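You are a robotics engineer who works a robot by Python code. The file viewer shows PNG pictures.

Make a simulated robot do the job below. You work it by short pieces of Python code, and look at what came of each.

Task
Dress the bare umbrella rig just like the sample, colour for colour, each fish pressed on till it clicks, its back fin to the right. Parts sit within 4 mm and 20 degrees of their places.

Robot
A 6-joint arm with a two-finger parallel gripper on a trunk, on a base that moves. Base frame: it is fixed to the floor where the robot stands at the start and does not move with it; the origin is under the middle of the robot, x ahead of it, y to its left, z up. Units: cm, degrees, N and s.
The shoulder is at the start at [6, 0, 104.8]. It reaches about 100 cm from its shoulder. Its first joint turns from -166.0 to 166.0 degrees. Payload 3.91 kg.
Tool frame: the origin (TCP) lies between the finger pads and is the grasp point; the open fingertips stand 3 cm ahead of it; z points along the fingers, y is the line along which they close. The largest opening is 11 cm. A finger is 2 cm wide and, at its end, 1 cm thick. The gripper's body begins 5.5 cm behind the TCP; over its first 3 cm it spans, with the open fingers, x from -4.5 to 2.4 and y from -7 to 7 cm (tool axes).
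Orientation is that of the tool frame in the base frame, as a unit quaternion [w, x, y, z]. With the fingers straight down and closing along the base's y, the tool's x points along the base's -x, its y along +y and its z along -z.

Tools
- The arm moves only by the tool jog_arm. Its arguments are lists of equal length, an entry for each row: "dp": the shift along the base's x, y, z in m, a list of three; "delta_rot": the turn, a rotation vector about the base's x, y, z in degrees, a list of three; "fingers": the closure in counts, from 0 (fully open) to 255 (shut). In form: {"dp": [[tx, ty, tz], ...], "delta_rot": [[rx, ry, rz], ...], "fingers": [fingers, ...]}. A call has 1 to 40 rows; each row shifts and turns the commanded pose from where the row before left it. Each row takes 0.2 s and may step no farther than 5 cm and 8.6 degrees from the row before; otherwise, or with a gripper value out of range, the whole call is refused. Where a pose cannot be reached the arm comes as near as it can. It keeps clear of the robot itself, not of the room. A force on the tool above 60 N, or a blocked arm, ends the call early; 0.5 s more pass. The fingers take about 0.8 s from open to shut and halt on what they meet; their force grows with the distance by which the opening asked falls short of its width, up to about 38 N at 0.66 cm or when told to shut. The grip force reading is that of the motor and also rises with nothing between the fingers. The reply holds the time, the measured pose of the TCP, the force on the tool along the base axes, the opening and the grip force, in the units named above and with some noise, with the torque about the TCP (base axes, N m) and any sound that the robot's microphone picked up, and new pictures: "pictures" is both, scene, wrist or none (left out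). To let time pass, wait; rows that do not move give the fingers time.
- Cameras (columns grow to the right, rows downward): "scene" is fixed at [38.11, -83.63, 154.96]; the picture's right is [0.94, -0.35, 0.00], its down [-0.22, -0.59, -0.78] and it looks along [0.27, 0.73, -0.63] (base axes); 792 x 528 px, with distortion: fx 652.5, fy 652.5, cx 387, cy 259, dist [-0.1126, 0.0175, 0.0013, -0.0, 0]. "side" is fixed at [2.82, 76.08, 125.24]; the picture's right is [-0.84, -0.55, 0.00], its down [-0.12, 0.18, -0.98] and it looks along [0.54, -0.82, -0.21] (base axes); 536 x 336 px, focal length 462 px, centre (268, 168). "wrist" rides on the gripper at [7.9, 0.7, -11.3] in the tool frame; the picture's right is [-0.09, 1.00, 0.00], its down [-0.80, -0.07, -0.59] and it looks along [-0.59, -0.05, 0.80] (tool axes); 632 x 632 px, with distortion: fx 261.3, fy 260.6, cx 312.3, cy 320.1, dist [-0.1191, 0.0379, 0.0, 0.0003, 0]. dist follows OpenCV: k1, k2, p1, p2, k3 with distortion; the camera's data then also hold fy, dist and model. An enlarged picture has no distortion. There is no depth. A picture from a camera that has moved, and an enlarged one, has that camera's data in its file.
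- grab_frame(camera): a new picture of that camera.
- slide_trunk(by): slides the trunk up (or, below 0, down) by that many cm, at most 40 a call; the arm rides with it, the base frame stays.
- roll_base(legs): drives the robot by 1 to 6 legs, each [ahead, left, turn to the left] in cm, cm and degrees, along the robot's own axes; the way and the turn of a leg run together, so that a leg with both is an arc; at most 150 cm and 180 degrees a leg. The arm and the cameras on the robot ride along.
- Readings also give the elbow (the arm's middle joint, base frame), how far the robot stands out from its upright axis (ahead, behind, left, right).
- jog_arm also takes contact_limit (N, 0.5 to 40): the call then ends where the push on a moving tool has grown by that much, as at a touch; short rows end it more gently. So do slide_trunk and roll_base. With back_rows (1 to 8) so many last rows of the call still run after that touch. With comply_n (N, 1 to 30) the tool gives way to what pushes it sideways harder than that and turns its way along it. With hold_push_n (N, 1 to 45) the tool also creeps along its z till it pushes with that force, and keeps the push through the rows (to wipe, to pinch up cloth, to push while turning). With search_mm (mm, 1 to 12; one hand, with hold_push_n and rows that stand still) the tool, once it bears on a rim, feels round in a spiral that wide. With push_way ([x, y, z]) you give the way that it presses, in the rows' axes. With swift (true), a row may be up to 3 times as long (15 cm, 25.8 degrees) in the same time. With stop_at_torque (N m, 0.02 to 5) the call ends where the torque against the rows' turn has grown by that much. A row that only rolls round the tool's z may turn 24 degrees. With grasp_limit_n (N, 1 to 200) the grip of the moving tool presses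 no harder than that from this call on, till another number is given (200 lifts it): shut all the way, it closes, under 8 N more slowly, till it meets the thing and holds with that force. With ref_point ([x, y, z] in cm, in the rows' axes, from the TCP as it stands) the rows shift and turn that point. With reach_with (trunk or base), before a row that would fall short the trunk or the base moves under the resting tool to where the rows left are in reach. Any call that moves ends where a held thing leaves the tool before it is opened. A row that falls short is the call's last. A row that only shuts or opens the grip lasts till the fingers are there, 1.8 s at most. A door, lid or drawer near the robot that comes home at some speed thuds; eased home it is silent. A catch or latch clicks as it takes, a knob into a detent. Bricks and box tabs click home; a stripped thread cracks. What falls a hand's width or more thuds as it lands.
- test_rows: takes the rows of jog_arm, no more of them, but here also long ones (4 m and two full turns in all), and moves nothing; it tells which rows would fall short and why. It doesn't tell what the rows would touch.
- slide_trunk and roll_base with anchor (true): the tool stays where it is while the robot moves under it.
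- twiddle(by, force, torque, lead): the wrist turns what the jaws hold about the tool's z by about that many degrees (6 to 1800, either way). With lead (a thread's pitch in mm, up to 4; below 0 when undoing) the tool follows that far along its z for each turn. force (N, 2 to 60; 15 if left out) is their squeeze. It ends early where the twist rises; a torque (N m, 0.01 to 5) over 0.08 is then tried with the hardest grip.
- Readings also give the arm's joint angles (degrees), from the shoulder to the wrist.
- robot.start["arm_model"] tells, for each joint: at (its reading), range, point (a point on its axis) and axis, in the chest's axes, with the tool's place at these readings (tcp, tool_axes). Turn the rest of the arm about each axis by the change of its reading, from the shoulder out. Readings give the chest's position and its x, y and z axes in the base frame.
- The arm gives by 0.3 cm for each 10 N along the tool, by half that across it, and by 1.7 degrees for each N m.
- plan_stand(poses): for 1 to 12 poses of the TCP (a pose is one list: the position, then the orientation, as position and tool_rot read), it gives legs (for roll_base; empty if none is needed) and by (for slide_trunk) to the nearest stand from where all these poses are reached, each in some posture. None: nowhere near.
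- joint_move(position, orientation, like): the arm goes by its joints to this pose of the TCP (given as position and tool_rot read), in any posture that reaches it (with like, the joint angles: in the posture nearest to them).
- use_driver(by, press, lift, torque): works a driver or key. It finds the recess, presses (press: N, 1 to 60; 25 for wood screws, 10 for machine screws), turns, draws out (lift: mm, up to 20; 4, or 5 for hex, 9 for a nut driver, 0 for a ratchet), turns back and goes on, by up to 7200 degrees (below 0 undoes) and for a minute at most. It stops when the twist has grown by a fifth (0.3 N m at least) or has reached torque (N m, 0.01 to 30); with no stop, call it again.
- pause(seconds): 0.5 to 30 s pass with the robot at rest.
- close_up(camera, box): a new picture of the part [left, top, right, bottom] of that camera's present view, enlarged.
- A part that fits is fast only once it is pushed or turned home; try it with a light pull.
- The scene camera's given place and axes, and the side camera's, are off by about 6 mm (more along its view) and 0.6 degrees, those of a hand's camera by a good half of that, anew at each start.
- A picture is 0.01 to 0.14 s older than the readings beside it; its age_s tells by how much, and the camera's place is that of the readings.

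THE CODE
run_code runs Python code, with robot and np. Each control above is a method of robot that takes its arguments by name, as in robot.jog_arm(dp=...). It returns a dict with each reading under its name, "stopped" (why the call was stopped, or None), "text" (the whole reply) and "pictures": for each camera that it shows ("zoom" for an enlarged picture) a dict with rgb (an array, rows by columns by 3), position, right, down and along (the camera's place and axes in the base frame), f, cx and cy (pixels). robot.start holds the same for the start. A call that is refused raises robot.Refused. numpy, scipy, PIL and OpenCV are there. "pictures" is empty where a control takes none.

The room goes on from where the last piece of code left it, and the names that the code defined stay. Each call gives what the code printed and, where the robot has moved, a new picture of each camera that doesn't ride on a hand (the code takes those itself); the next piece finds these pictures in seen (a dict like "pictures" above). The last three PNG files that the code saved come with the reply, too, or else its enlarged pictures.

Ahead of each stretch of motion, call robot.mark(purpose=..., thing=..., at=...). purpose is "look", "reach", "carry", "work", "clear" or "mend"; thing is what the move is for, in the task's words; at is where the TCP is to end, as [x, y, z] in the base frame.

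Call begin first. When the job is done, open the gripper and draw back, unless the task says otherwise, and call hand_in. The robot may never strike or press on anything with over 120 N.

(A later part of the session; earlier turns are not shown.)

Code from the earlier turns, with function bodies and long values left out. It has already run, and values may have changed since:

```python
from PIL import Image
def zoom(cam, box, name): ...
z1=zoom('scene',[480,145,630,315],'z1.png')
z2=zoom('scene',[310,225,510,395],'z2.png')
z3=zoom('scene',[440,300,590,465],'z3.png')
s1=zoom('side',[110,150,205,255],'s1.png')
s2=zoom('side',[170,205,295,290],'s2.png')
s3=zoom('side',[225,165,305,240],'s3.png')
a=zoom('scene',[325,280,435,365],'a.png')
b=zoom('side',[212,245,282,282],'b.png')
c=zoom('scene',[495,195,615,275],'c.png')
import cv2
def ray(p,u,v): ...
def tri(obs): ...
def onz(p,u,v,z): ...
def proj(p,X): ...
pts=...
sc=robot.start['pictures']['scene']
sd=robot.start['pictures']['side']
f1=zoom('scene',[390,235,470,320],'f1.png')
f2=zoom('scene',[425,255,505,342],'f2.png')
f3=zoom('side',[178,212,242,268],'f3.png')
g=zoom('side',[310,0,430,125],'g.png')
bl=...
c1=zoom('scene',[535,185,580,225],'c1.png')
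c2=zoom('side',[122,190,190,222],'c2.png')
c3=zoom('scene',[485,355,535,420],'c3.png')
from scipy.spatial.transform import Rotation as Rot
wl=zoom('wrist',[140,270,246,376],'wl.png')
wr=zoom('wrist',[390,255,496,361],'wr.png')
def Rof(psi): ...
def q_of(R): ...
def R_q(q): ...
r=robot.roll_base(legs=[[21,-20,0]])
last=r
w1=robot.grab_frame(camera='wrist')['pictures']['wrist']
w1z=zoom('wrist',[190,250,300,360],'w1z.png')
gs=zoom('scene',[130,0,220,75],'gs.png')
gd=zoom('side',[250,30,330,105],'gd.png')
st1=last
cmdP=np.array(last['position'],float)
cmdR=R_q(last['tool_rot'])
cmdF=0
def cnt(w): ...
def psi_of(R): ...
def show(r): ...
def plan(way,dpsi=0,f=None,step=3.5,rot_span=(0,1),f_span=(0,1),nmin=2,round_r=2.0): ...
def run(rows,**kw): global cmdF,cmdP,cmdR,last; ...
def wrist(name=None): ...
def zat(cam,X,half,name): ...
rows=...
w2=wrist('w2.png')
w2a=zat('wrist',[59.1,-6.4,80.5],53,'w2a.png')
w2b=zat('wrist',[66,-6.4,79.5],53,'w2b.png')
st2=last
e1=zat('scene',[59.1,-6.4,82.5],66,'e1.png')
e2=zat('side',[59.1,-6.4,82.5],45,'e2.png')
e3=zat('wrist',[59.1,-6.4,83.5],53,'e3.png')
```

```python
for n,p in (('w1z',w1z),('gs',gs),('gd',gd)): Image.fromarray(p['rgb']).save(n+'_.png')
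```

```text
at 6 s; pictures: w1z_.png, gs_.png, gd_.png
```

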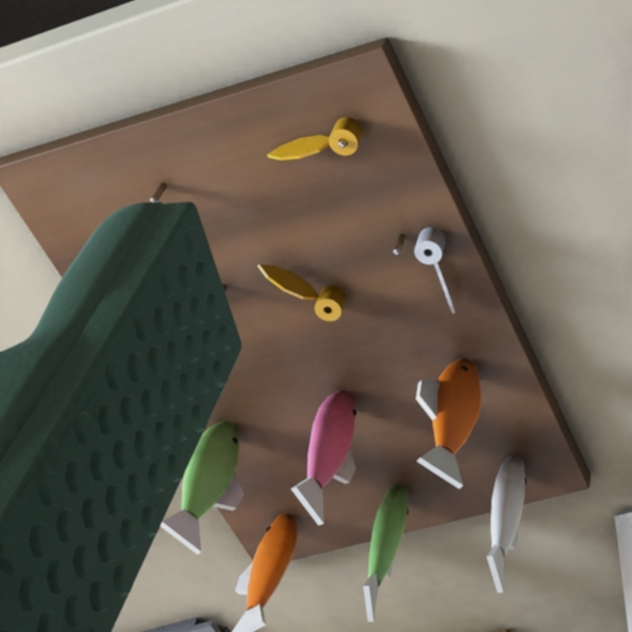

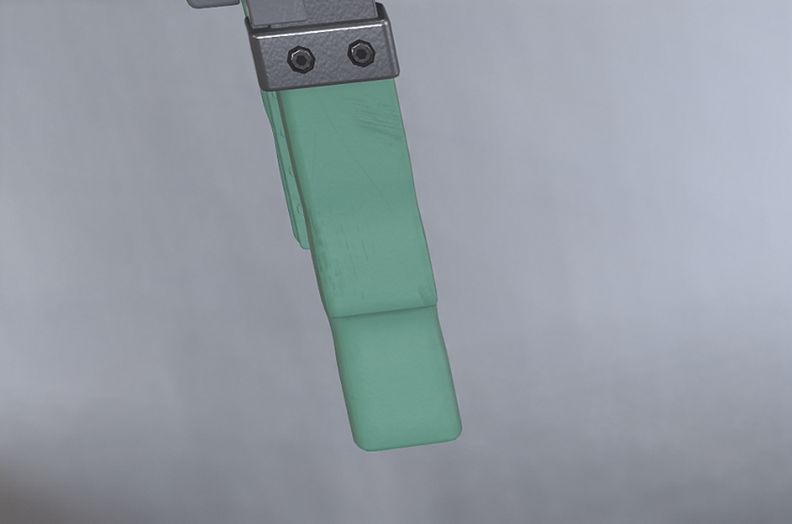

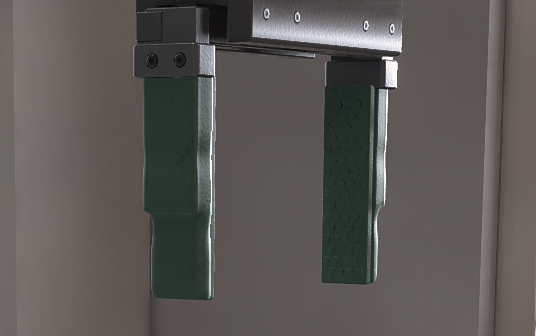

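```python
from scipy.optimize import least_squares
st0=robot.start
for p in (z1,z2,z3,a,c,f1,f2,c1,c3,gs): p['cam']='scene'
for p in (s1,s2,s3,b,f3,g,c2,gd): p['cam']='side'
for p in (wl,wr,w1z,w2): p['cam']='wrist'
sc['cam']='scene';sd['cam']='side'
wl['st']=wr['st']=g['st']=st0; gs['st']=gd['st']=st1
OBS={k:list(v) for k,v in pts.items()}
OBS['g1']+=[(w2a,321.5,352),(w1z,343,142)]
OBS['g2']+=[(w2b,337,548),(w1z,328,310)]
OBS['sv1']+=[(w2b,259,200),(w1z,428,253)]
OBS['p1']=[(a,328,112),(b,194,163),(w2b,219,303),(w1z,396,252)]
OBS['p2']=[(a,511,309),(b,305,58)];OBS['p3']=[(a,333,394),(b,459,81)]
OBS['corner']+=[(w2a,70,133),(w1z,383,44)]
OBS['corner2']=[(f2,631,411)]
del OBS['corner2']
OBS['tO1']=[(f1,252,110),(f3,261,123),(w1z,440,474)]
OBS['tW']=[(f1,438.5,33),(f3,124,103),(w1z,495,574)]
OBS['tP']=[(f1,391,239),(f3,332,73),(w1z,308,506)]
OBS['tG1']=[(f1,581,156),(f3,202,57),(w1z,369,603)]
OBS['tG2']=[(f1,542,380),(f3,396,29),(w1z,182,539)]
FO=[(wl,1,-1,495,100),(wl,-1,-1,543,245),(wr,1,1,89,110),(wr,-1,1,69,258),(e3,1,-1,167,314),(e3,1,1,479,290),
(e1,1,1,428,175),(e1,-1,1,461,214),(e1,-1,-1,355,256),(e2,1,1,209,131),(e2,-1,1,230,120),(e2,1,-1,285,145),
(gd,-1,-1,322,282),(gd,1,-1,368,284),(gd,1,1,214,297),(g,-1,-1,290,286),(g,1,-1,335,288),(gs,1,1,301,249)]
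CAL={'scene':np.zeros(6),'side':np.zeros(6),'wrist':np.zeros(6)}; DST={}
def fix(p,CAL_=None,DST_=None):
    C=(CAL_ or CAL)[p['cam']];D=DST if DST_ is None else DST_
    M=np.array([p['right'],p['down'],p['along']]).T;o=np.array(p['position'])+M@C[:3];M=M@Rot.from_rotvec(C[3:],degrees=True).as_matrix()
    if p['cam']=='wrist' and p['st']['time'] in D:
        d=D[p['st']['time']];T=np.array(p['st']['position']);Q=Rot.from_rotvec(d[3:],degrees=True).as_matrix();o=T+d[:3]+Q@(o-T);M=Q@M
    q=dict(p);q.update(position=o,right=M[:,0],down=M[:,1],along=M[:,2]);return q
def tool2base(st,x,D=None):
    D=DST if D is None else D;d=D.get(st['time'],np.zeros(6))
    return np.array(st['position'])+d[:3]+(Rot.from_rotvec(d[3:],degrees=True)*R_q(st['tool_rot'])).apply(x)
def base2tool(st,X):
    d=DST.get(st['time'],np.zeros(6))
    return (Rot.from_rotvec(d[3:],degrees=True)*R_q(st['tool_rot'])).inv().apply(np.array(X)-st['position']-d[:3])
def BA(verbose=True):
    global CAL,DST,PT,FG
    names=list(OBS);sts=sorted({o[0]['st']['time'] for v in OBS.values() for o in v if o[0]['cam']=='wrist'}|{o[0]['st']['time'] for o in FO})
    x0=np.r_[np.zeros(18+6*len(sts)),[1,0.03,3],np.concatenate([tri([(fix(o[0]),o[1],o[2]) for o in OBS[k]])[0] for k in names])]
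    def un(x):
        C={'scene':x[:6],'side':x[6:12],'wrist':x[12:18]};D={t:x[18+6*i:24+6*i] for i,t in enumerate(sts)};k=18+6*len(sts)
        return C,D,x[k:k+3],dict(zip(names,x[k+3:].reshape(-1,3)))
    def res(x,rep=False):
        C,D,G,X=un(x);r=[];cache={}
        def F(p):
            if id(p) not in cache: cache[id(p)]=fix(p,C,D)
            return cache[id(p)]
        for k in names:
            for p,u,v in OBS[k]:
                e=proj(F(p),X[k])-[u,v];r+=list(e/1.2)
                if rep and np.abs(e).max()>2.5: print('  res',k,p['cam'],e)
        for p,sx,sy,u,v in FO:
            e=proj(F(p),tool2base(p['st'],[sx*G[0],sy*(p['st']['gripper_width']/2+G[1]),G[2]],D))-[u,v];r+=list(e/1.8)
            if rep and np.abs(e).max()>2.5: print('  fres',p['cam'],sx,sy,e)
        for k,(s,t) in {'scene':(.6,.5),'side':(.6,.5),'wrist':(.3,.3)}.items(): r+=list(C[k][:3]/s)+list(C[k][3:]/t)
        for d in D.values(): r+=list(d[:3]/.04)+list(d[3:]/.08)
        r+=list((G-[1,.03,3])/[.05,.05,.04])
        for k in ('FL','FR','BL','BR','C'): r+=list((X[k+'tip']-X[k+'bead'])[:2]/.03)
        for grp in (['FLtip','FRtip','BLtip','BRtip'],['FLbead','FRbead','BLbead','BRbead'],['sFL','sFR','sBL','sBR'],['g1','g2','sv1','sv2'],['p1','p2','p3'],['tO1','tW','tP','tG1','tG2']):
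            z=np.array([X[k][2] for k in grp]);r+=list((z-z.mean())/.02)
        return np.array(r)
    s=least_squares(res,x0,loss='soft_l1',f_scale=2);CAL,DST,FG,PT=un(s.x);res(s.x,True)
    print('cost',s.cost,CAL,FG)
    if verbose:
        print(DST)
        for k in names: print(k,PT[k])
BA()
```

```text
res corner wrist [-1.132  4.411]
  fres wrist 1 -1 [-1.008  6.76 ]
  fres wrist 1 1 [-3.825  2.703]
  fres wrist -1 1 [-3.248  2.37 ]
  fres wrist 1 -1 [ 2.653 -5.905]
  fres wrist 1 1 [ 7.523 -7.187]
  fres side -1 1 [-1.73  -3.369]
  fres side -1 -1 [ 2.636 -0.548]
cost 58.36260546216167 {'scene': array([-0.323, -0.667,  1.429, -0.446,  0.261, -0.302]), 'side': array([ 0.213,  0.002,  0.026,  0.063,  0.162, -0.227]), 'wrist': array([-0.018, -0.208,  0.016, -0.059, -0.337,  0.066])} [0.94  0.102 2.997]
{0.0: array([ 0.035,  0.012, -0.013,  0.007, -0.007,  0.013]), 2.1: array([-0.035, -0.013,  0.025, -0.003, -0.001,  0.033]), 5.7: array([ 0.001, -0.004, -0.011,  0.021, -0.025,  0.018])}
FLtip [ 69.184 -30.844  92.278]
FRtip [ 71.448 -40.127  92.27 ]
BLtip [ 78.432 -28.542  92.268]
BRtip [ 80.717 -37.865  92.27 ]
Ctip [ 74.975 -34.326  94.972]
FLbead [ 69.181 -30.847  88.688]
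FRbead [ 71.446 -40.127  88.689]
BLbead [ 78.429 -28.539  88.686]
BRbead [ 80.713 -37.87   88.686]
Cbead [ 74.979 -34.33   92.607]
g1 [59.051 -6.988 79.557]
g2 [67.251 -9.673 79.547]
sv1 [64.638 -4.507 79.55 ]
sv2 [ 66.403 -18.873  79.549]
p1 [64.386 -5.834 79.829]
p2 [ 66.358 -14.568  79.839]
p3 [ 61.033 -15.784  79.836]
corner [55.546 -4.793 78.304]
sFL [89.742 -6.332 88.506]
sFR [ 92.046 -15.619  88.505]
sBL [98.978 -3.972 88.506]
sBR [101.31  -13.348  88.504]
sC [95.485 -9.841 92.484]
tO1 [71.708 -4.28  86.422]
tW [77.827 -2.921 86.425]
tP [ 73.089 -10.5    86.424]
tG1 [79.191 -9.149 86.421]
tG2 [ 74.5   -16.724  86.414]
at 6 s; pictures: none, as the robot has not moved
```

```python
for p in (wl,w1z,e3):
    st=p['st'];R=R_q(st['tool_rot']).inv()
    print(st['position'],p['position'],R.apply(p['position']-st['position']),R.apply(p['right']),R.apply(p['down']),R.apply(p['along']),p['f'])
    print([list(p[k]) for k in ('right','down','along')])
```

```text
[20.14, 29.7, 123.9] [ 12.11  30.48 135.13] [  8.028   0.796 -11.23 ] [-0.089  0.996  0.   ] [-0.8   -0.072 -0.596] [-0.593 -0.053  0.803] 1432.1
[[np.float64(0.0875), np.float64(0.9961), np.float64(-0.0001)], [np.float64(0.8001), np.float64(-0.0702), np.float64(0.5958)], [np.float64(0.5936), np.float64(-0.0521), np.float64(-0.8032)]]
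[41.17, 10.08, 123.83] [ 33.13  10.77 135.17] [  8.037   0.722 -11.34 ] [-0.088  0.996  0.001] [-0.8   -0.07  -0.595] [-0.593 -0.053  0.804] 1444.4
[[np.float64(0.0839), np.float64(0.9964), np.float64(-0.0014)], [np.float64(0.8007), np.float64(-0.0666), np.float64(0.5953)], [np.float64(0.5932), np.float64(-0.051), np.float64(-0.8035)]]
[59.17, -6.39, 87.25] [58.48  1.48 98.42] [  7.869   0.706 -11.17 ] [-0.087  0.996  0.002] [-0.8   -0.068 -0.595] [-0.593 -0.053  0.803] 1525.3
[[np.float64(0.996), np.float64(0.0902), np.float64(-0.0021)], [np.float64(0.0737), np.float64(-0.8), np.float64(0.5954)], [np.float64(0.052), np.float64(-0.5931), np.float64(-0.8035)]]
at 6 s; pictures: none, as the robot has not moved
```

```python
for i in range(2):
    r=robot.pause(seconds=0.5); p=robot.grab_frame(camera='wrist')['pictures']['wrist']
    print(r['position'],r['tool_rot'],r['gripper_width'],r['contact_force'],p['position'],list(map(float,p['along'])),list(map(float,p['right'])))
print(r['text'])
e3b=zat('wrist',[59.1,-6.4,83.5],53,'e3b.png'); print(e3['cx'],e3['cy'],e3['f'],e3b['cx'],e3b['cy'],e3b['f'])
```

```text
[59.17, -6.38, 87.25] [0.0, 0.642, 0.767, 0.0] 3.03 [0.1, -0.5, 0.0] [58.48  1.48 98.43] [0.052, -0.5931, -0.8035] [0.996, 0.0901, -0.0021]
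[59.18, -6.38, 87.25] [0.0, 0.642, 0.767, 0.0] 3.03 [0.6, 0.0, 0.1] [58.48  1.49 98.43] [0.052, -0.5931, -0.8035] [0.996, 0.0902, -0.0021]
time: 6.7
position: [59.18, -6.38, 87.25]
tool_rot: [0.0, 0.642, 0.767, 0.0]
contact_force: [0.6, 0.0, 0.1]
mean force: [0.29, 0.12, 0.2]
torque: [-0.04, 0.0, -0.01]
gripper_width: 3.03
grip_force: 0.1
joint angles: [-33.1, 37.3, 0.0, 115.6, 0.0, 27.2, 113.1]
elbow: [45.66, -7.43, 142.04]
trunk travel left (down, up): [-46.3, 7.7]
robot x, y, heading: [21.5, -19.91, 0.3]
stands out: [44.1, 28.0, 28.0, 28.0]
chest position: [21.25, -19.66, 104.73]
chest axes: [[1.0, 0.0048, -0.0007], [-0.0048, 1.0, -0.0007], [0.0007, 0.0007, 1.0]]
324.0 555.9 1525.3 324.0 555.9 1525.3
at 7 s; pictures: scene, side, e3b.png
```

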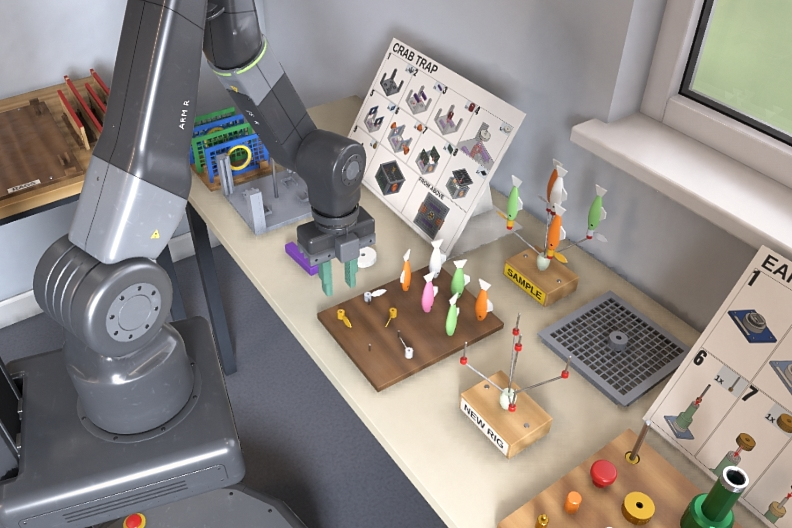

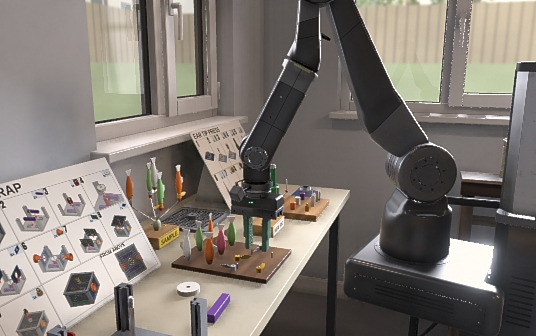

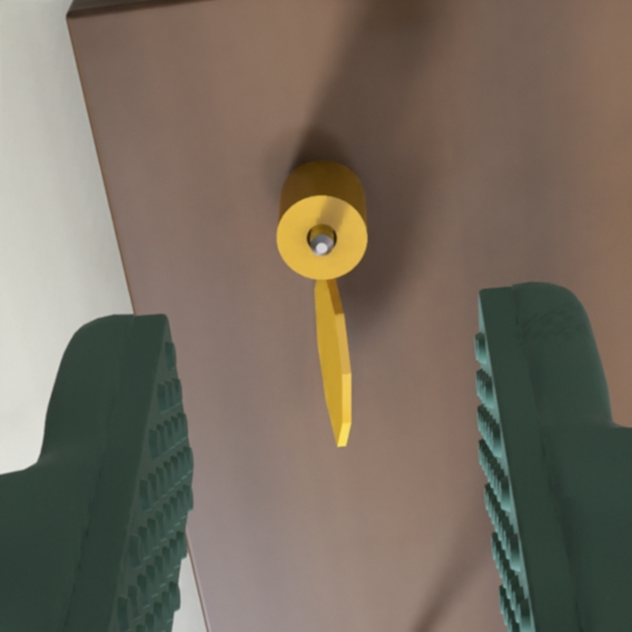

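```python
MC=Rot.from_matrix(np.array([[-0.0872,0.9962,0],[-0.8001,-0.07,-0.5957],[-0.5934,-0.0519,0.8032]]).T); PC=np.array([7.92,0.69,-11.28])
def mkst(r,p):
    R=Rot.from_matrix(np.array([p['right'],p['down'],p['along']]).T)*MC.inv()
    r['raw']=r.get('raw',r['position']); r['position']=np.array(p['position'])-R.apply(PC); r['tool_rot']=q_of(R); return r
st0=dict(st0); mkst(st0,wl); wl['st']=wr['st']=g['st']=st0
mkst(st1,w1z); mkst(st2,e3)
print(st0['position'],st1['position'],st2['position'])
BA()
def run(rows,**kw):
    global cmdP,cmdR,cmdF,last
    r=robot.jog_arm(**rows,**kw)
    mkst(r,robot.grab_frame(camera='wrist')['pictures']['wrist'])
    cmdP=cmdP+100*np.sum(rows['dp'],axis=0)
    for d in rows['delta_rot']: cmdR=Rot.from_rotvec(d,degrees=True)*cmdR
    cmdF=rows['fingers'][-1]; last=r; show(r); print('   raw',r['raw'])
    if r['stopped'] or 'hold_push_n' in kw or 'comply_n' in kw: cmdP=np.array(r['position'],float)
    return r
```

```text
[ 20.031  29.787 123.851] [ 41.046  10.091 123.886] [59.176 -6.435 87.137]
  res corner wrist [-1.186  3.51 ]
  fres wrist -1 1 [-0.665  2.503]
  fres side -1 1 [ 0.183 -4.333]
cost 28.553608210601507 {'scene': array([-0.328, -0.488,  1.104, -0.382,  0.289, -0.375]), 'side': array([ 0.31 ,  0.044, -0.368,  0.055,  0.111, -0.149]), 'wrist': array([ 0.022, -0.327,  0.024, -0.141, -0.312,  0.044])} [0.961 0.095 2.996]
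{0.0: array([ 0.013,  0.004,  0.004, -0.001, -0.002,  0.005]), 2.1: array([-0.016, -0.006, -0.002, -0.018, -0.009,  0.009]), 5.7: array([ 0.004, -0.003, -0.001,  0.003, -0.003,  0.002])}
FLtip [ 69.255 -30.926  92.172]
FRtip [ 71.531 -40.246  92.164]
BLtip [ 78.544 -28.604  92.163]
BRtip [ 80.843 -37.964  92.165]
Ctip [ 75.068 -34.418  94.878]
FLbead [ 69.252 -30.929  88.57 ]
FRbead [ 71.53  -40.245  88.571]
BLbead [ 78.542 -28.602  88.569]
BRbead [ 80.839 -37.969  88.568]
Cbead [ 75.073 -34.422  92.505]
g1 [59.094 -6.969 79.405]
g2 [67.333 -9.664 79.398]
sv1 [64.706 -4.471 79.4  ]
sv2 [ 66.474 -18.903  79.398]
p1 [64.454 -5.805 79.678]
p2 [ 66.427 -14.58   79.687]
p3 [ 61.08  -15.806  79.683]
corner [55.57  -4.766 78.138]
sFL [89.887 -6.305 88.434]
sFR [ 92.204 -15.628  88.433]
sBL [99.167 -3.924 88.435]
sBR [101.512 -13.337  88.432]
sC [95.651 -9.825 92.429]
tO1 [71.783 -4.252 86.312]
tW [77.926 -2.885 86.317]
tP [ 73.172 -10.492  86.312]
tG1 [79.299 -9.132 86.311]
tG2 [ 74.593 -16.738  86.301]
at 7 s; pictures: none, as the robot has not moved
```

```python
def head(d): return float(np.degrees(np.arctan2(d[1],d[0])))
print('blade',head(onz(fix(w2a),341,557,78.9)-PT['g1']))
def sync():
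    global cmdP
    cmdP=np.array(last['position'],float)
def grip(f,n=1,**kw): return run(dict(dp=[[0,0,0]]*n,delta_rot=[[0,0,0]]*n,fingers=[f]*n),**kw)
sync()
robot.mark(purpose='reach',thing='gold spinner blade',at=[59.09,-6.97,81.45])
run(plan([[59.09,-6.97,84.5],[59.09,-6.97,81.45]],f=cnt(2.4),step=1.8))
q1=zat('wrist',[59.1,-7,79],53,'q1.png')
grip(255,grasp_limit_n=20)
q2=zat('wrist',[59.1,-7,79],53,'q2.png'); q3=zat('scene',[59.1,-7,79],66,'q3.png')
```

```text
blade -80.49963010989124
t 8.2 pos [58.806 -7.14  81.436] cmd [59.09 -6.97 81.45] psi -79.8 z [-0.005 -0.001 -1.   ] F [-0.5, 0.5, -0.3] w 2.56 gf 0.0 stop None
   j [-32.4, 46.8, 0.0, 116.4, 0.0, 17.1, 112.4] []
   raw [59.01, -7.07, 81.44]
t 9.5 pos [58.941 -7.026 81.45 ] cmd [59.09 -6.97 81.45] psi -79.9 z [-0.002  0.001 -1.   ] F [0.3, 0.2, -0.1] w 1.12 gf 17.6 stop None
   j [-32.4, 46.7, 0.0, 116.3, 0.6, 17.0, 111.9] ['mean force: [0.52, 0.05, 0.34]']
   raw [58.97, -7.07, 81.54]
at 10 s; pictures: scene, side, q1.png, q2.png, q3.png
```

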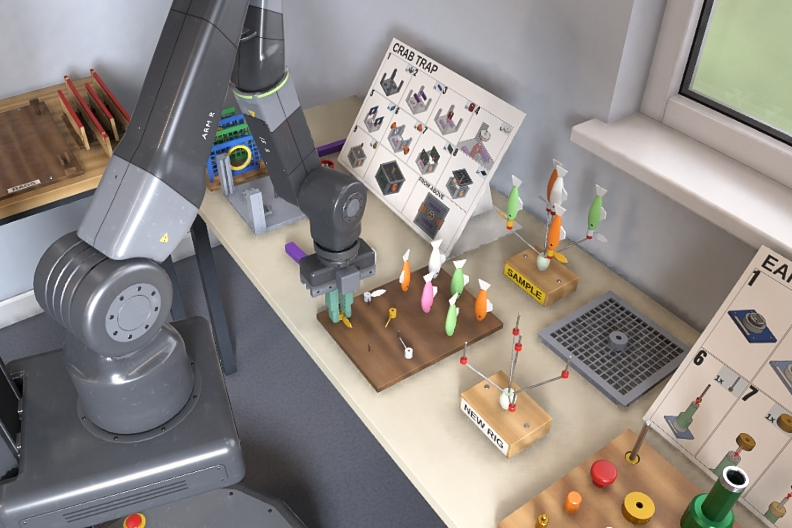

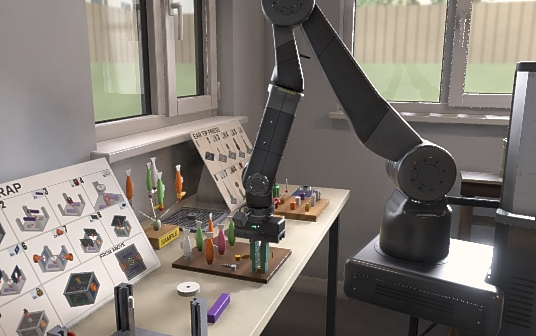

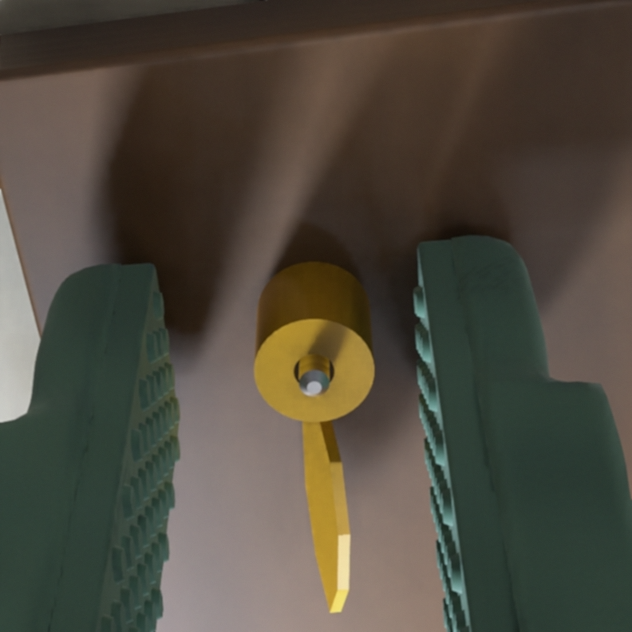

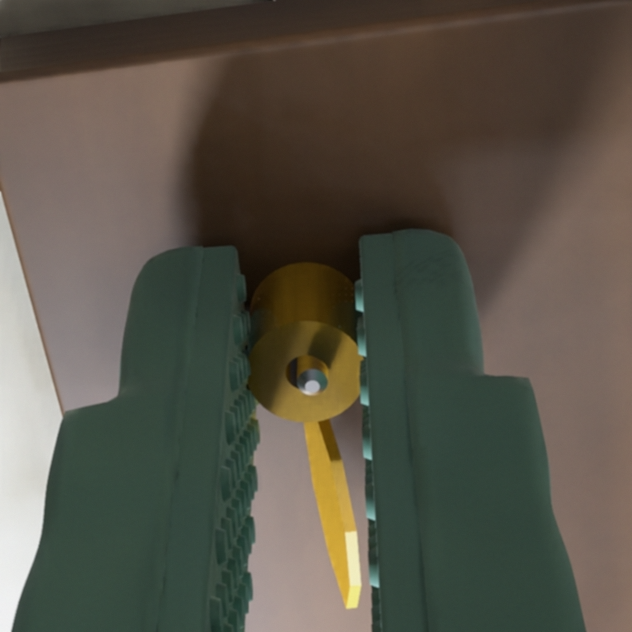

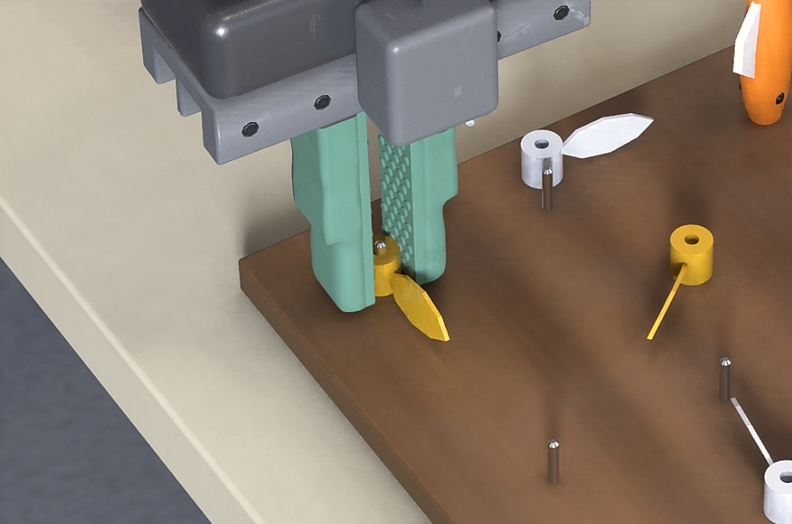

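```python
print('pin',onz(fix(w2a),321,362,79.69),onz(fix(q1),314,387,79.69),onz(fix(q2),312,386,79.69))
print('hole',onz(fix(q1),314.5,370,79.4),onz(fix(q2),306,371,79.4))
H=onz(fix(q2),306,371,79.4); print('in tool',base2tool(last,H),'blade',head(onz(fix(q2),351,607,78.9)-H),head(onz(fix(q3),447,341,78.9)-H))
```

```text
pin [59.088 -6.985 79.69 ] [58.98  -6.983 79.69 ] [58.993 -7.013 79.69 ]
hole [58.985 -6.965 79.4  ] [58.934 -7.024 79.4  ]
in tool [-0.001 -0.003  2.05 ] blade -76.55687302059974 -77.31734790529704
at 10 s; pictures: none, as the robot has not moved
```

```python
sync()
robot.mark(purpose='carry',thing='gold spinner blade',at=[71.53,-40.25,92.2])
run(plan([[cmdP[0],cmdP[1],88],[65,-22,99.5],[71.53,-40.25,99.5],[71.53,-40.25,97.0]],dpsi=0.9,step=3.5,rot_span=(.2,.8),round_r=4))
def look(k,dz=0.5):
    X=PT[k+'tip']+[0,0,dz]
    return zat('wrist',X,53,'lw.png'),zat('scene',X,50,'ls.png'),zat('side',X,34,'ld.png')
lw,ls,ld=look('FR')
for p in (lw,ls,ld): print(p['cam'],'tip',proj(fix(p),PT['FRtip']),'bead',proj(fix(p),PT['FRbead']),'hole',proj(fix(p),tool2base(last,[0,0,2.05])))
```

```text
t 13.7 pos [ 71.544 -40.247  96.998] cmd [ 71.53 -40.25  97.  ] psi -79.0 z [ 0.001  0.002 -1.   ] F [-0.8, -0.4, 1.1] w 1.04 gf 22.6 stop None
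   j [17.4, 36.6, 0.0, 88.2, 0.0, 55.1, 61.8] []
   raw [71.55, -40.3, 96.93]
wrist tip [323.01  326.825] bead [323.027 203.336] hole [324.337 454.225]
scene tip [392.22 299.8 ] bead [362.328 442.846] hole [417.289 182.831]
side tip [257.973 187.232] bead [256.908 277.91 ] hole [258.474 116.239]
at 14 s; pictures: scene, side, lw.png, ls.png, ld.png
```

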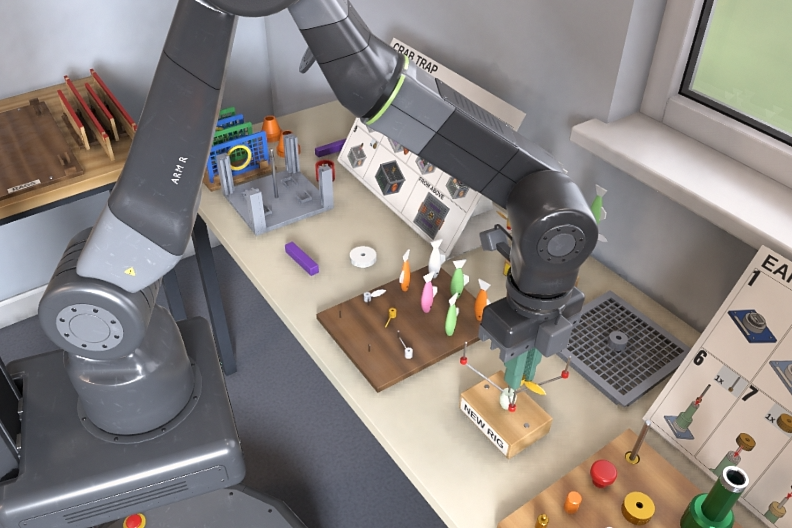

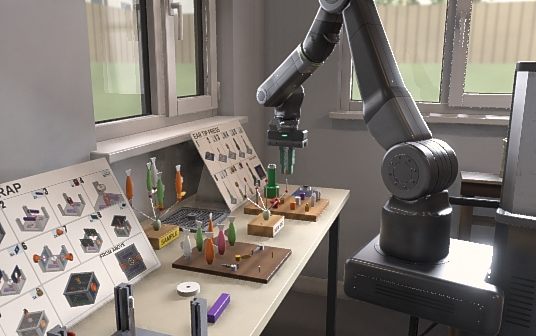

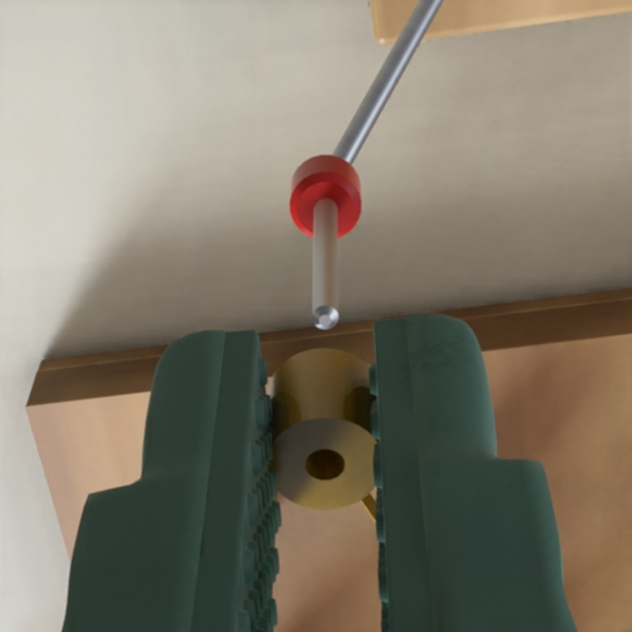

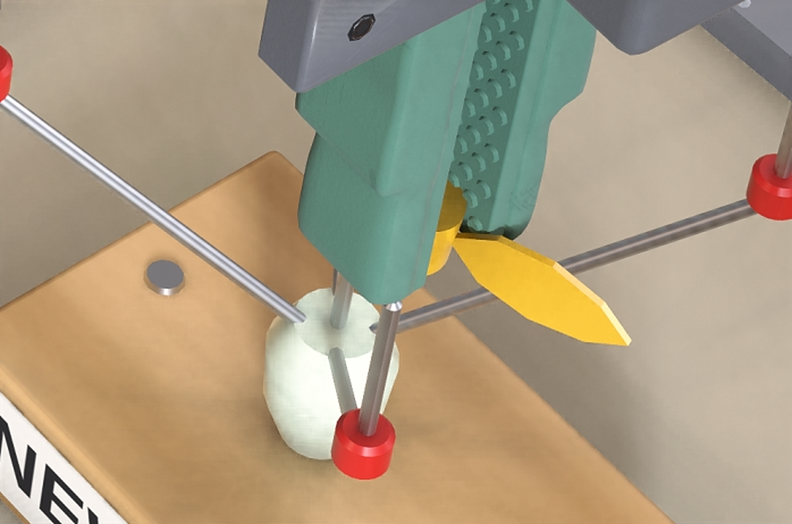

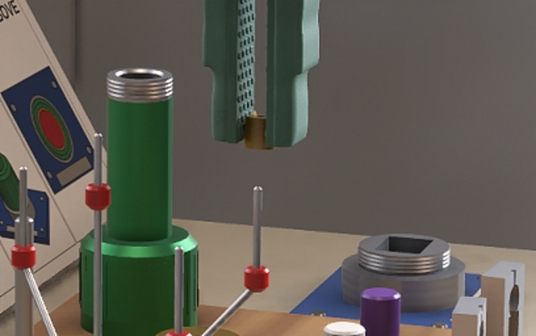

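```python
print(lw['f'],q2['f'])
H=onz(fix(lw),325,464,last['position'][2]-2.05); print('hole tool',base2tool(last,H),H)
for dz in (-0.2,-0.5,-0.8,-1.1):
    T=onz(fix(ls),629,342,H[2]+dz); print(dz,head(T-H),np.linalg.norm((T-H)[:2]))
print('pin',onz(fix(lw),325.5,322,92.165),onz(fix(ls),393,305,92.165))
def draw(p,curves,name,box=None,s=3):
    im=p['rgb'];x0,y0,x1,y1=box or (0,0,im.shape[1],im.shape[0])
    im=cv2.resize(im[y0:y1,x0:x1],None,fx=s,fy=s,interpolation=cv2.INTER_CUBIC).copy();q=fix(p)
    for C in curves:
        uv=(proj(q,np.atleast_2d(C))-[x0,y0])*s
        if len(uv)==1: cv2.circle(im,tuple(int(round(t)) for t in uv[0]),2,(0,255,255),-1)
        else: cv2.polylines(im,[np.round(uv*16).astype(np.int32)],False,(0,255,255),1,cv2.LINE_AA,4)
    Image.fromarray(im).save(name)
def circ(C,r): t=np.linspace(0,2*np.pi,50);return np.array(C)+np.c_[r*np.cos(t),r*np.sin(t),0*t]
def cyl(H): return [circ(H,.6),circ(H,.19),circ(H-[0,0,1.2],.6)]
draw(lw,cyl(H),'o1.png',(220,300,430,530))
H2=onz(fix(q2),306,371,79.4);draw(q2,cyl(H2),'o2.png',(200,210,410,440))
draw(ls,cyl(H),'o3.png',(340,140,650,360))
```

```text
1522.9 1530.4
hole tool [-0.116 -0.004  2.05 ] [ 71.564 -40.358  94.948]
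-0.2 -66.74557429791314 3.884483308536152
-0.5 -63.15971902811216 3.7837196970398868
-0.8 -59.39334127115585 3.6985493037952866
-1.1 -55.46729930275435 3.6300698608714037
pin [ 71.553 -40.179  92.165] [ 71.495 -40.341  92.165]
at 14 s; pictures: o1.png, o2.png, o3.png
```

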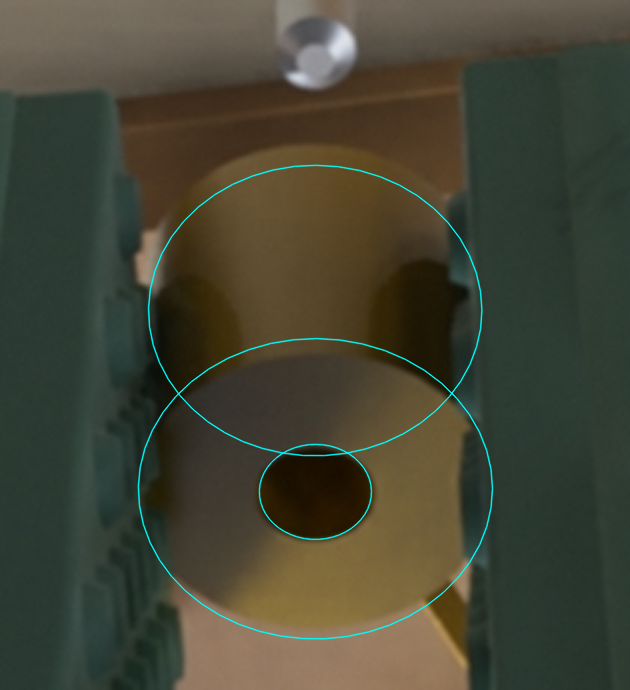

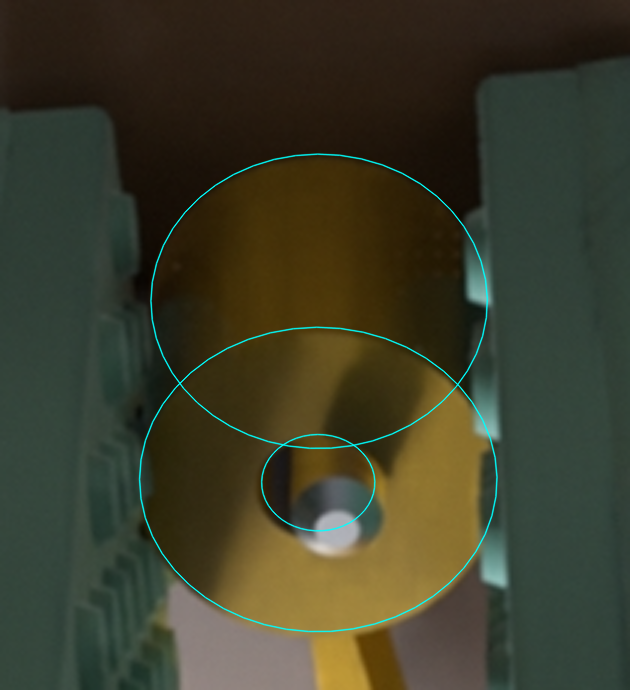

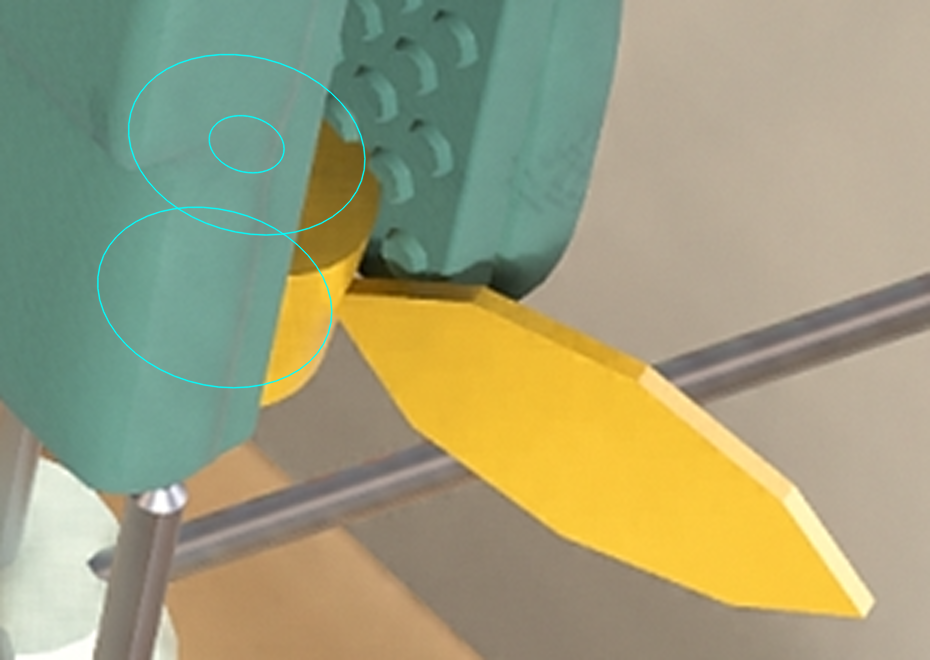

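```python
tt=np.linspace(0,2*np.pi,181)
def sp_model(st,x):
    # x: centre (tool), tilt about tool y, tilt about tool x, blade yaw (ccw from above) from tool -x
    R=Rot.from_euler('yx',[x[3],x[4]],degrees=True)
    T=lambda P: tool2base(st,R.apply(P)+x[:3])
    ring=lambda r,z: T(np.c_[r*np.cos(tt),r*np.sin(tt),z+0*tt])
    a_=np.radians(x[5]);d=np.array([-np.cos(a_),np.sin(a_),0])
    return dict(top=ring(.6,-.6),hole=ring(.195,-.6),bot=ring(.6,.6),tc=T(np.array([0,0,-.6])),bc=T(np.array([0,0,.6])),tip=T(3.58*d+[0,0,-.1]),root=T(.6*d+[0,0,-.3]))
def resf(x):
    m=sp_model(last,x);W=fix(lw);S=fix(ls);D=fix(ld)
    t=proj(W,m['top']);b_=proj(W,m['bot']);ts=proj(S,m['top']);bs=proj(S,m['bot']);bd=proj(D,m['bot']);td=proj(D,m['top'])
    o=x[6:8]
    return np.r_[t[:,1].min()-417.5,t[:,1].max()-509.5,b_[:,1].min()-348,proj(W,m['tc'])[0]-325,proj(W,m['bc'])[0]-324.5,
      (proj(S,m['tip'])+o-[629,342])/1.5,(ts[:,0].max()+o[0]-466.5),(ts[:,1].max()+o[1]-232),(bs[:,1].max()+o[1]-276),o/3,(bd[:,1].max()-150)/1.5,x[4]/2]
s=least_squares(resf,[0,0,2.65,10,0,30,0,0]);print(s.x,s.fun);xs=s.x
m=sp_model(last,xs);print(m['tc'],m['bc'],head(m['tip']-m['tc']))
draw(lw,[m['top'],m['hole'],m['bot'],np.array([m['root'],m['tip']])],'o1.png',(220,300,430,530));draw(ls,[m['top'],m['hole'],m['bot'],np.array([m['root'],m['tip']])],'o3.png',(340,140,650,360))
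for k,o in bl.items():
    X,e=tri([(fix(p),u,v) for p,u,v in o]);d=X-PT[k];print(k,d,np.linalg.norm(d[:2]),head(d),e)
```

```text
[-0.13  -0.007  2.767  6.74  -0.195 22.408  3.162  2.229] [ 0.374 -0.614  0.535  0.208 -0.057 -0.388 -0.256 -0.093 -0.083  0.005
  1.054  0.743  1.02  -0.097]
[ 71.575 -40.442  94.826] [ 71.553 -40.301  93.635] -55.99938305439032
g1 [ 0.613 -3.568 -0.508] 3.6206102402579625 -80.24733055203698 [0.03, 0.03]
g2 [-2.29  -2.749 -0.552] 3.5775610678039365 -129.79119012723535 [0.01, 0.01]
sv1 [ 3.573  0.358 -0.504] 3.590862820308203 5.720010863182327 [0.01, 0.01]
sv2 [-0.093  3.575 -0.516] 3.5761906851750647 91.48967577040177 [0.0, 0.0]
at 14 s; pictures: o1.png, o3.png
```

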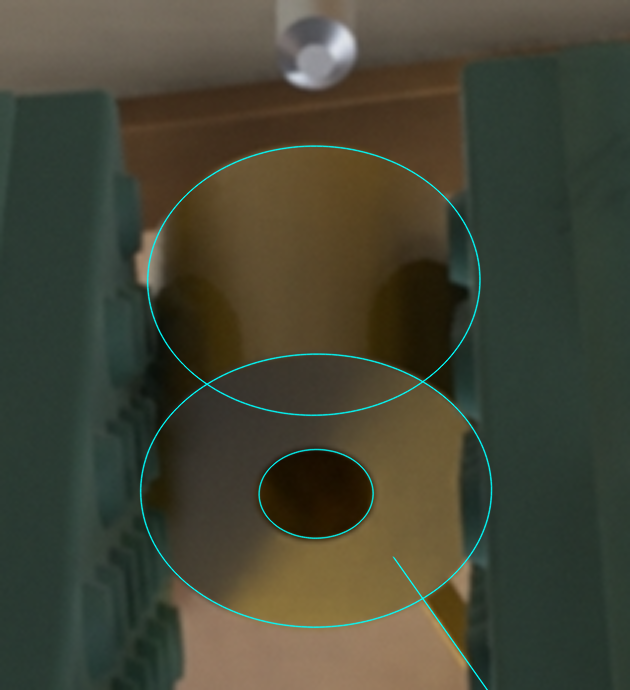

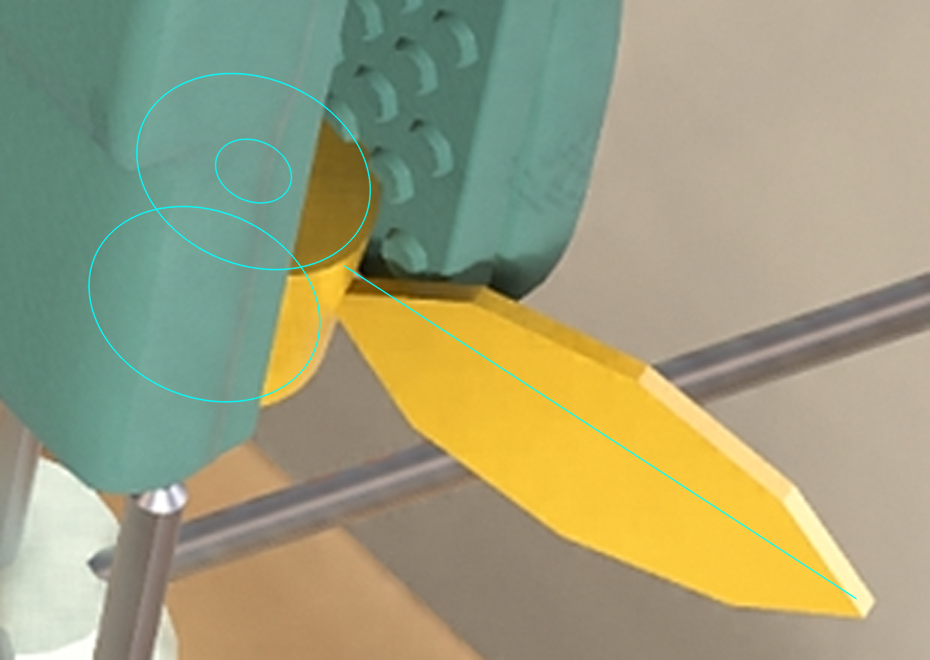

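```python
def planR(way,R,**kw):
    rv=(R*cmdR.inv()).as_rotvec(degrees=True);n=np.linalg.norm(rv)
    rows=plan(way,dpsi=n,**kw);ax=rv/max(n,1e-9)
    rows['delta_rot']=[(ax*d[2]).tolist() for d in rows['delta_rot']];return rows
def sp_goal(x,heading):
    Rt=Rot.from_euler('yx',[x[3],x[4]],degrees=True)
    R=Rof(heading-x[5])*Rt.inv(); return R, Rt.apply([0,0,.6])+x[:3]
xs[4]=0
Rg,bt=sp_goal(xs,-76.3); PIN={'FR':np.array([71.55,-40.20,92.12])}
sync()
run(planR([PIN['FR']+[0,0,0.45]-Rg.apply(bt)],Rg,nmin=5))
lw,ls,ld=look('FR',-0.5)
m=sp_model(last,xs);print(m['tc'],m['bc'])
draw(lw,[m['top'],m['hole'],m['bot'],circ(PIN['FR']-[0,0,3.2],.145),circ(PIN['FR']-[0,0,3.3],.5)],'lw.png',(170,150,470,520),2)
draw(ls,[m['top'],m['bot'],m['tip'],PIN['FR']],'ls.png',(250,50,700,450),2)
```

```text
t 15.2 pos [ 71.649 -39.76   95.794] cmd [ 71.626 -39.752  95.902] psi -98.9 z [-0.016 -0.114 -0.993] F [0.1, -0.2, 0.3] w 1.04 gf 22.2 stop None
   j [14.0, 37.3, 0.0, 91.5, -8.7, 50.8, 90.5] []
   raw [71.7, -39.64, 95.91]
[ 71.577 -40.203  93.66 ] [ 71.58 -40.2   92.46]
at 15 s; pictures: scene, side, ld.png, lw.png, ls.png
```

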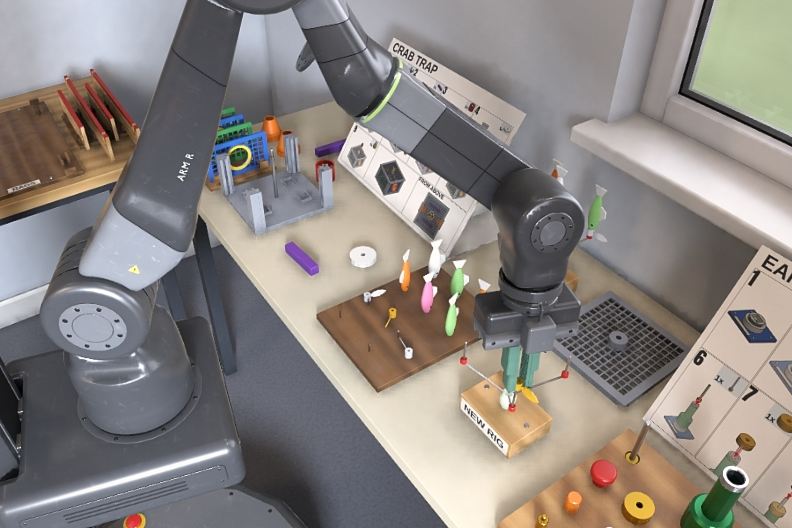

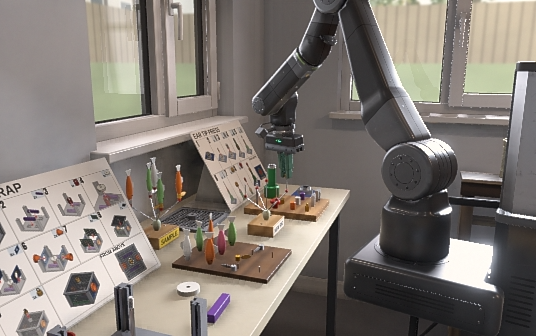

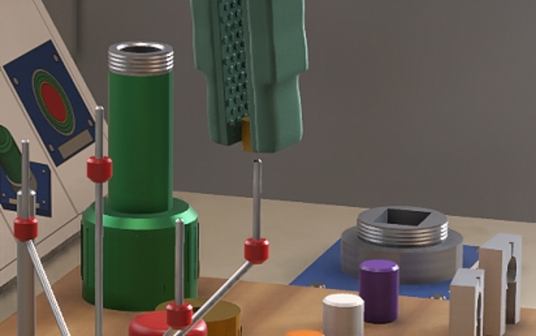

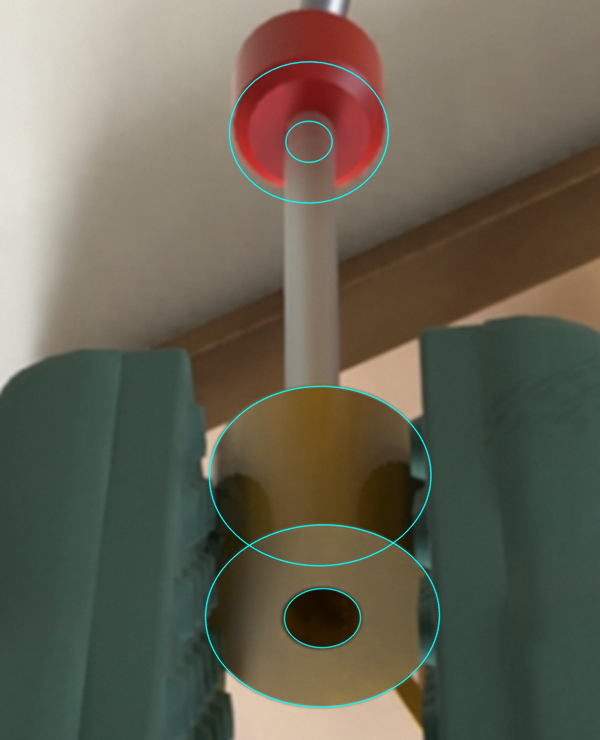

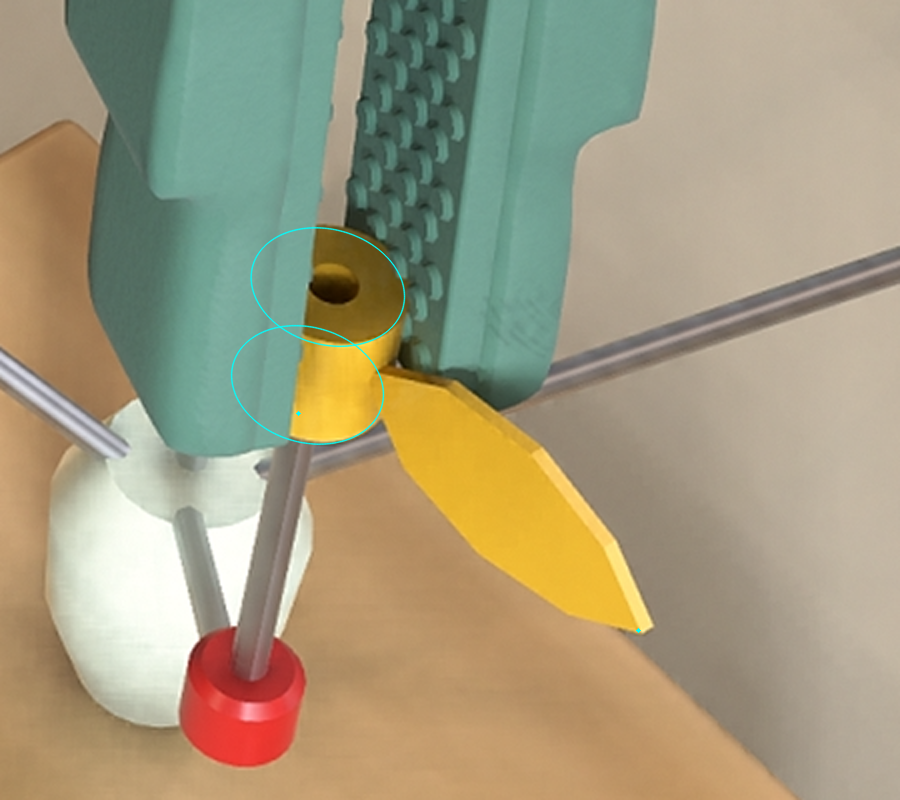

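```python
def rel(dps,f=None,**kw):
    f=cmdF if f is None else f
    return run(dict(dp=(np.array(dps,float)/100).tolist(),delta_rot=[[0,0,0]]*len(dps),fingers=f if isinstance(f,list) else [f]*len(dps)),**kw)
sync()
rel([[-.035,.07,-.1]]+[[0,0,-.25]]*2+[[0,0,-.48]]*6,contact_limit=3)
lw,ls,ld=look('FR',-2)
```

```text
t 16.6 pos [ 71.668 -39.701  95.157] cmd [ 71.614 -39.69   92.314] psi -98.8 z [-0.015 -0.114 -0.993] F [0.2, -0.2, -0.2] w 1.04 gf 22.3 stop stopped in row 5: the force on the tool changed by as much as was asked; the commanded pose now lies on the row's line, as far along as the tool got
   j [14.0, 37.9, 0.0, 91.8, -8.7, 49.9, 90.6] ["stopped in row 5: the force on the tool changed by as much as was asked; the commanded pose now lies on the row's line, as far along as the tool got"]
   raw [71.7, -39.8, 95.31]
at 17 s; pictures: scene, side, lw.png, ls.png, ld.png
```

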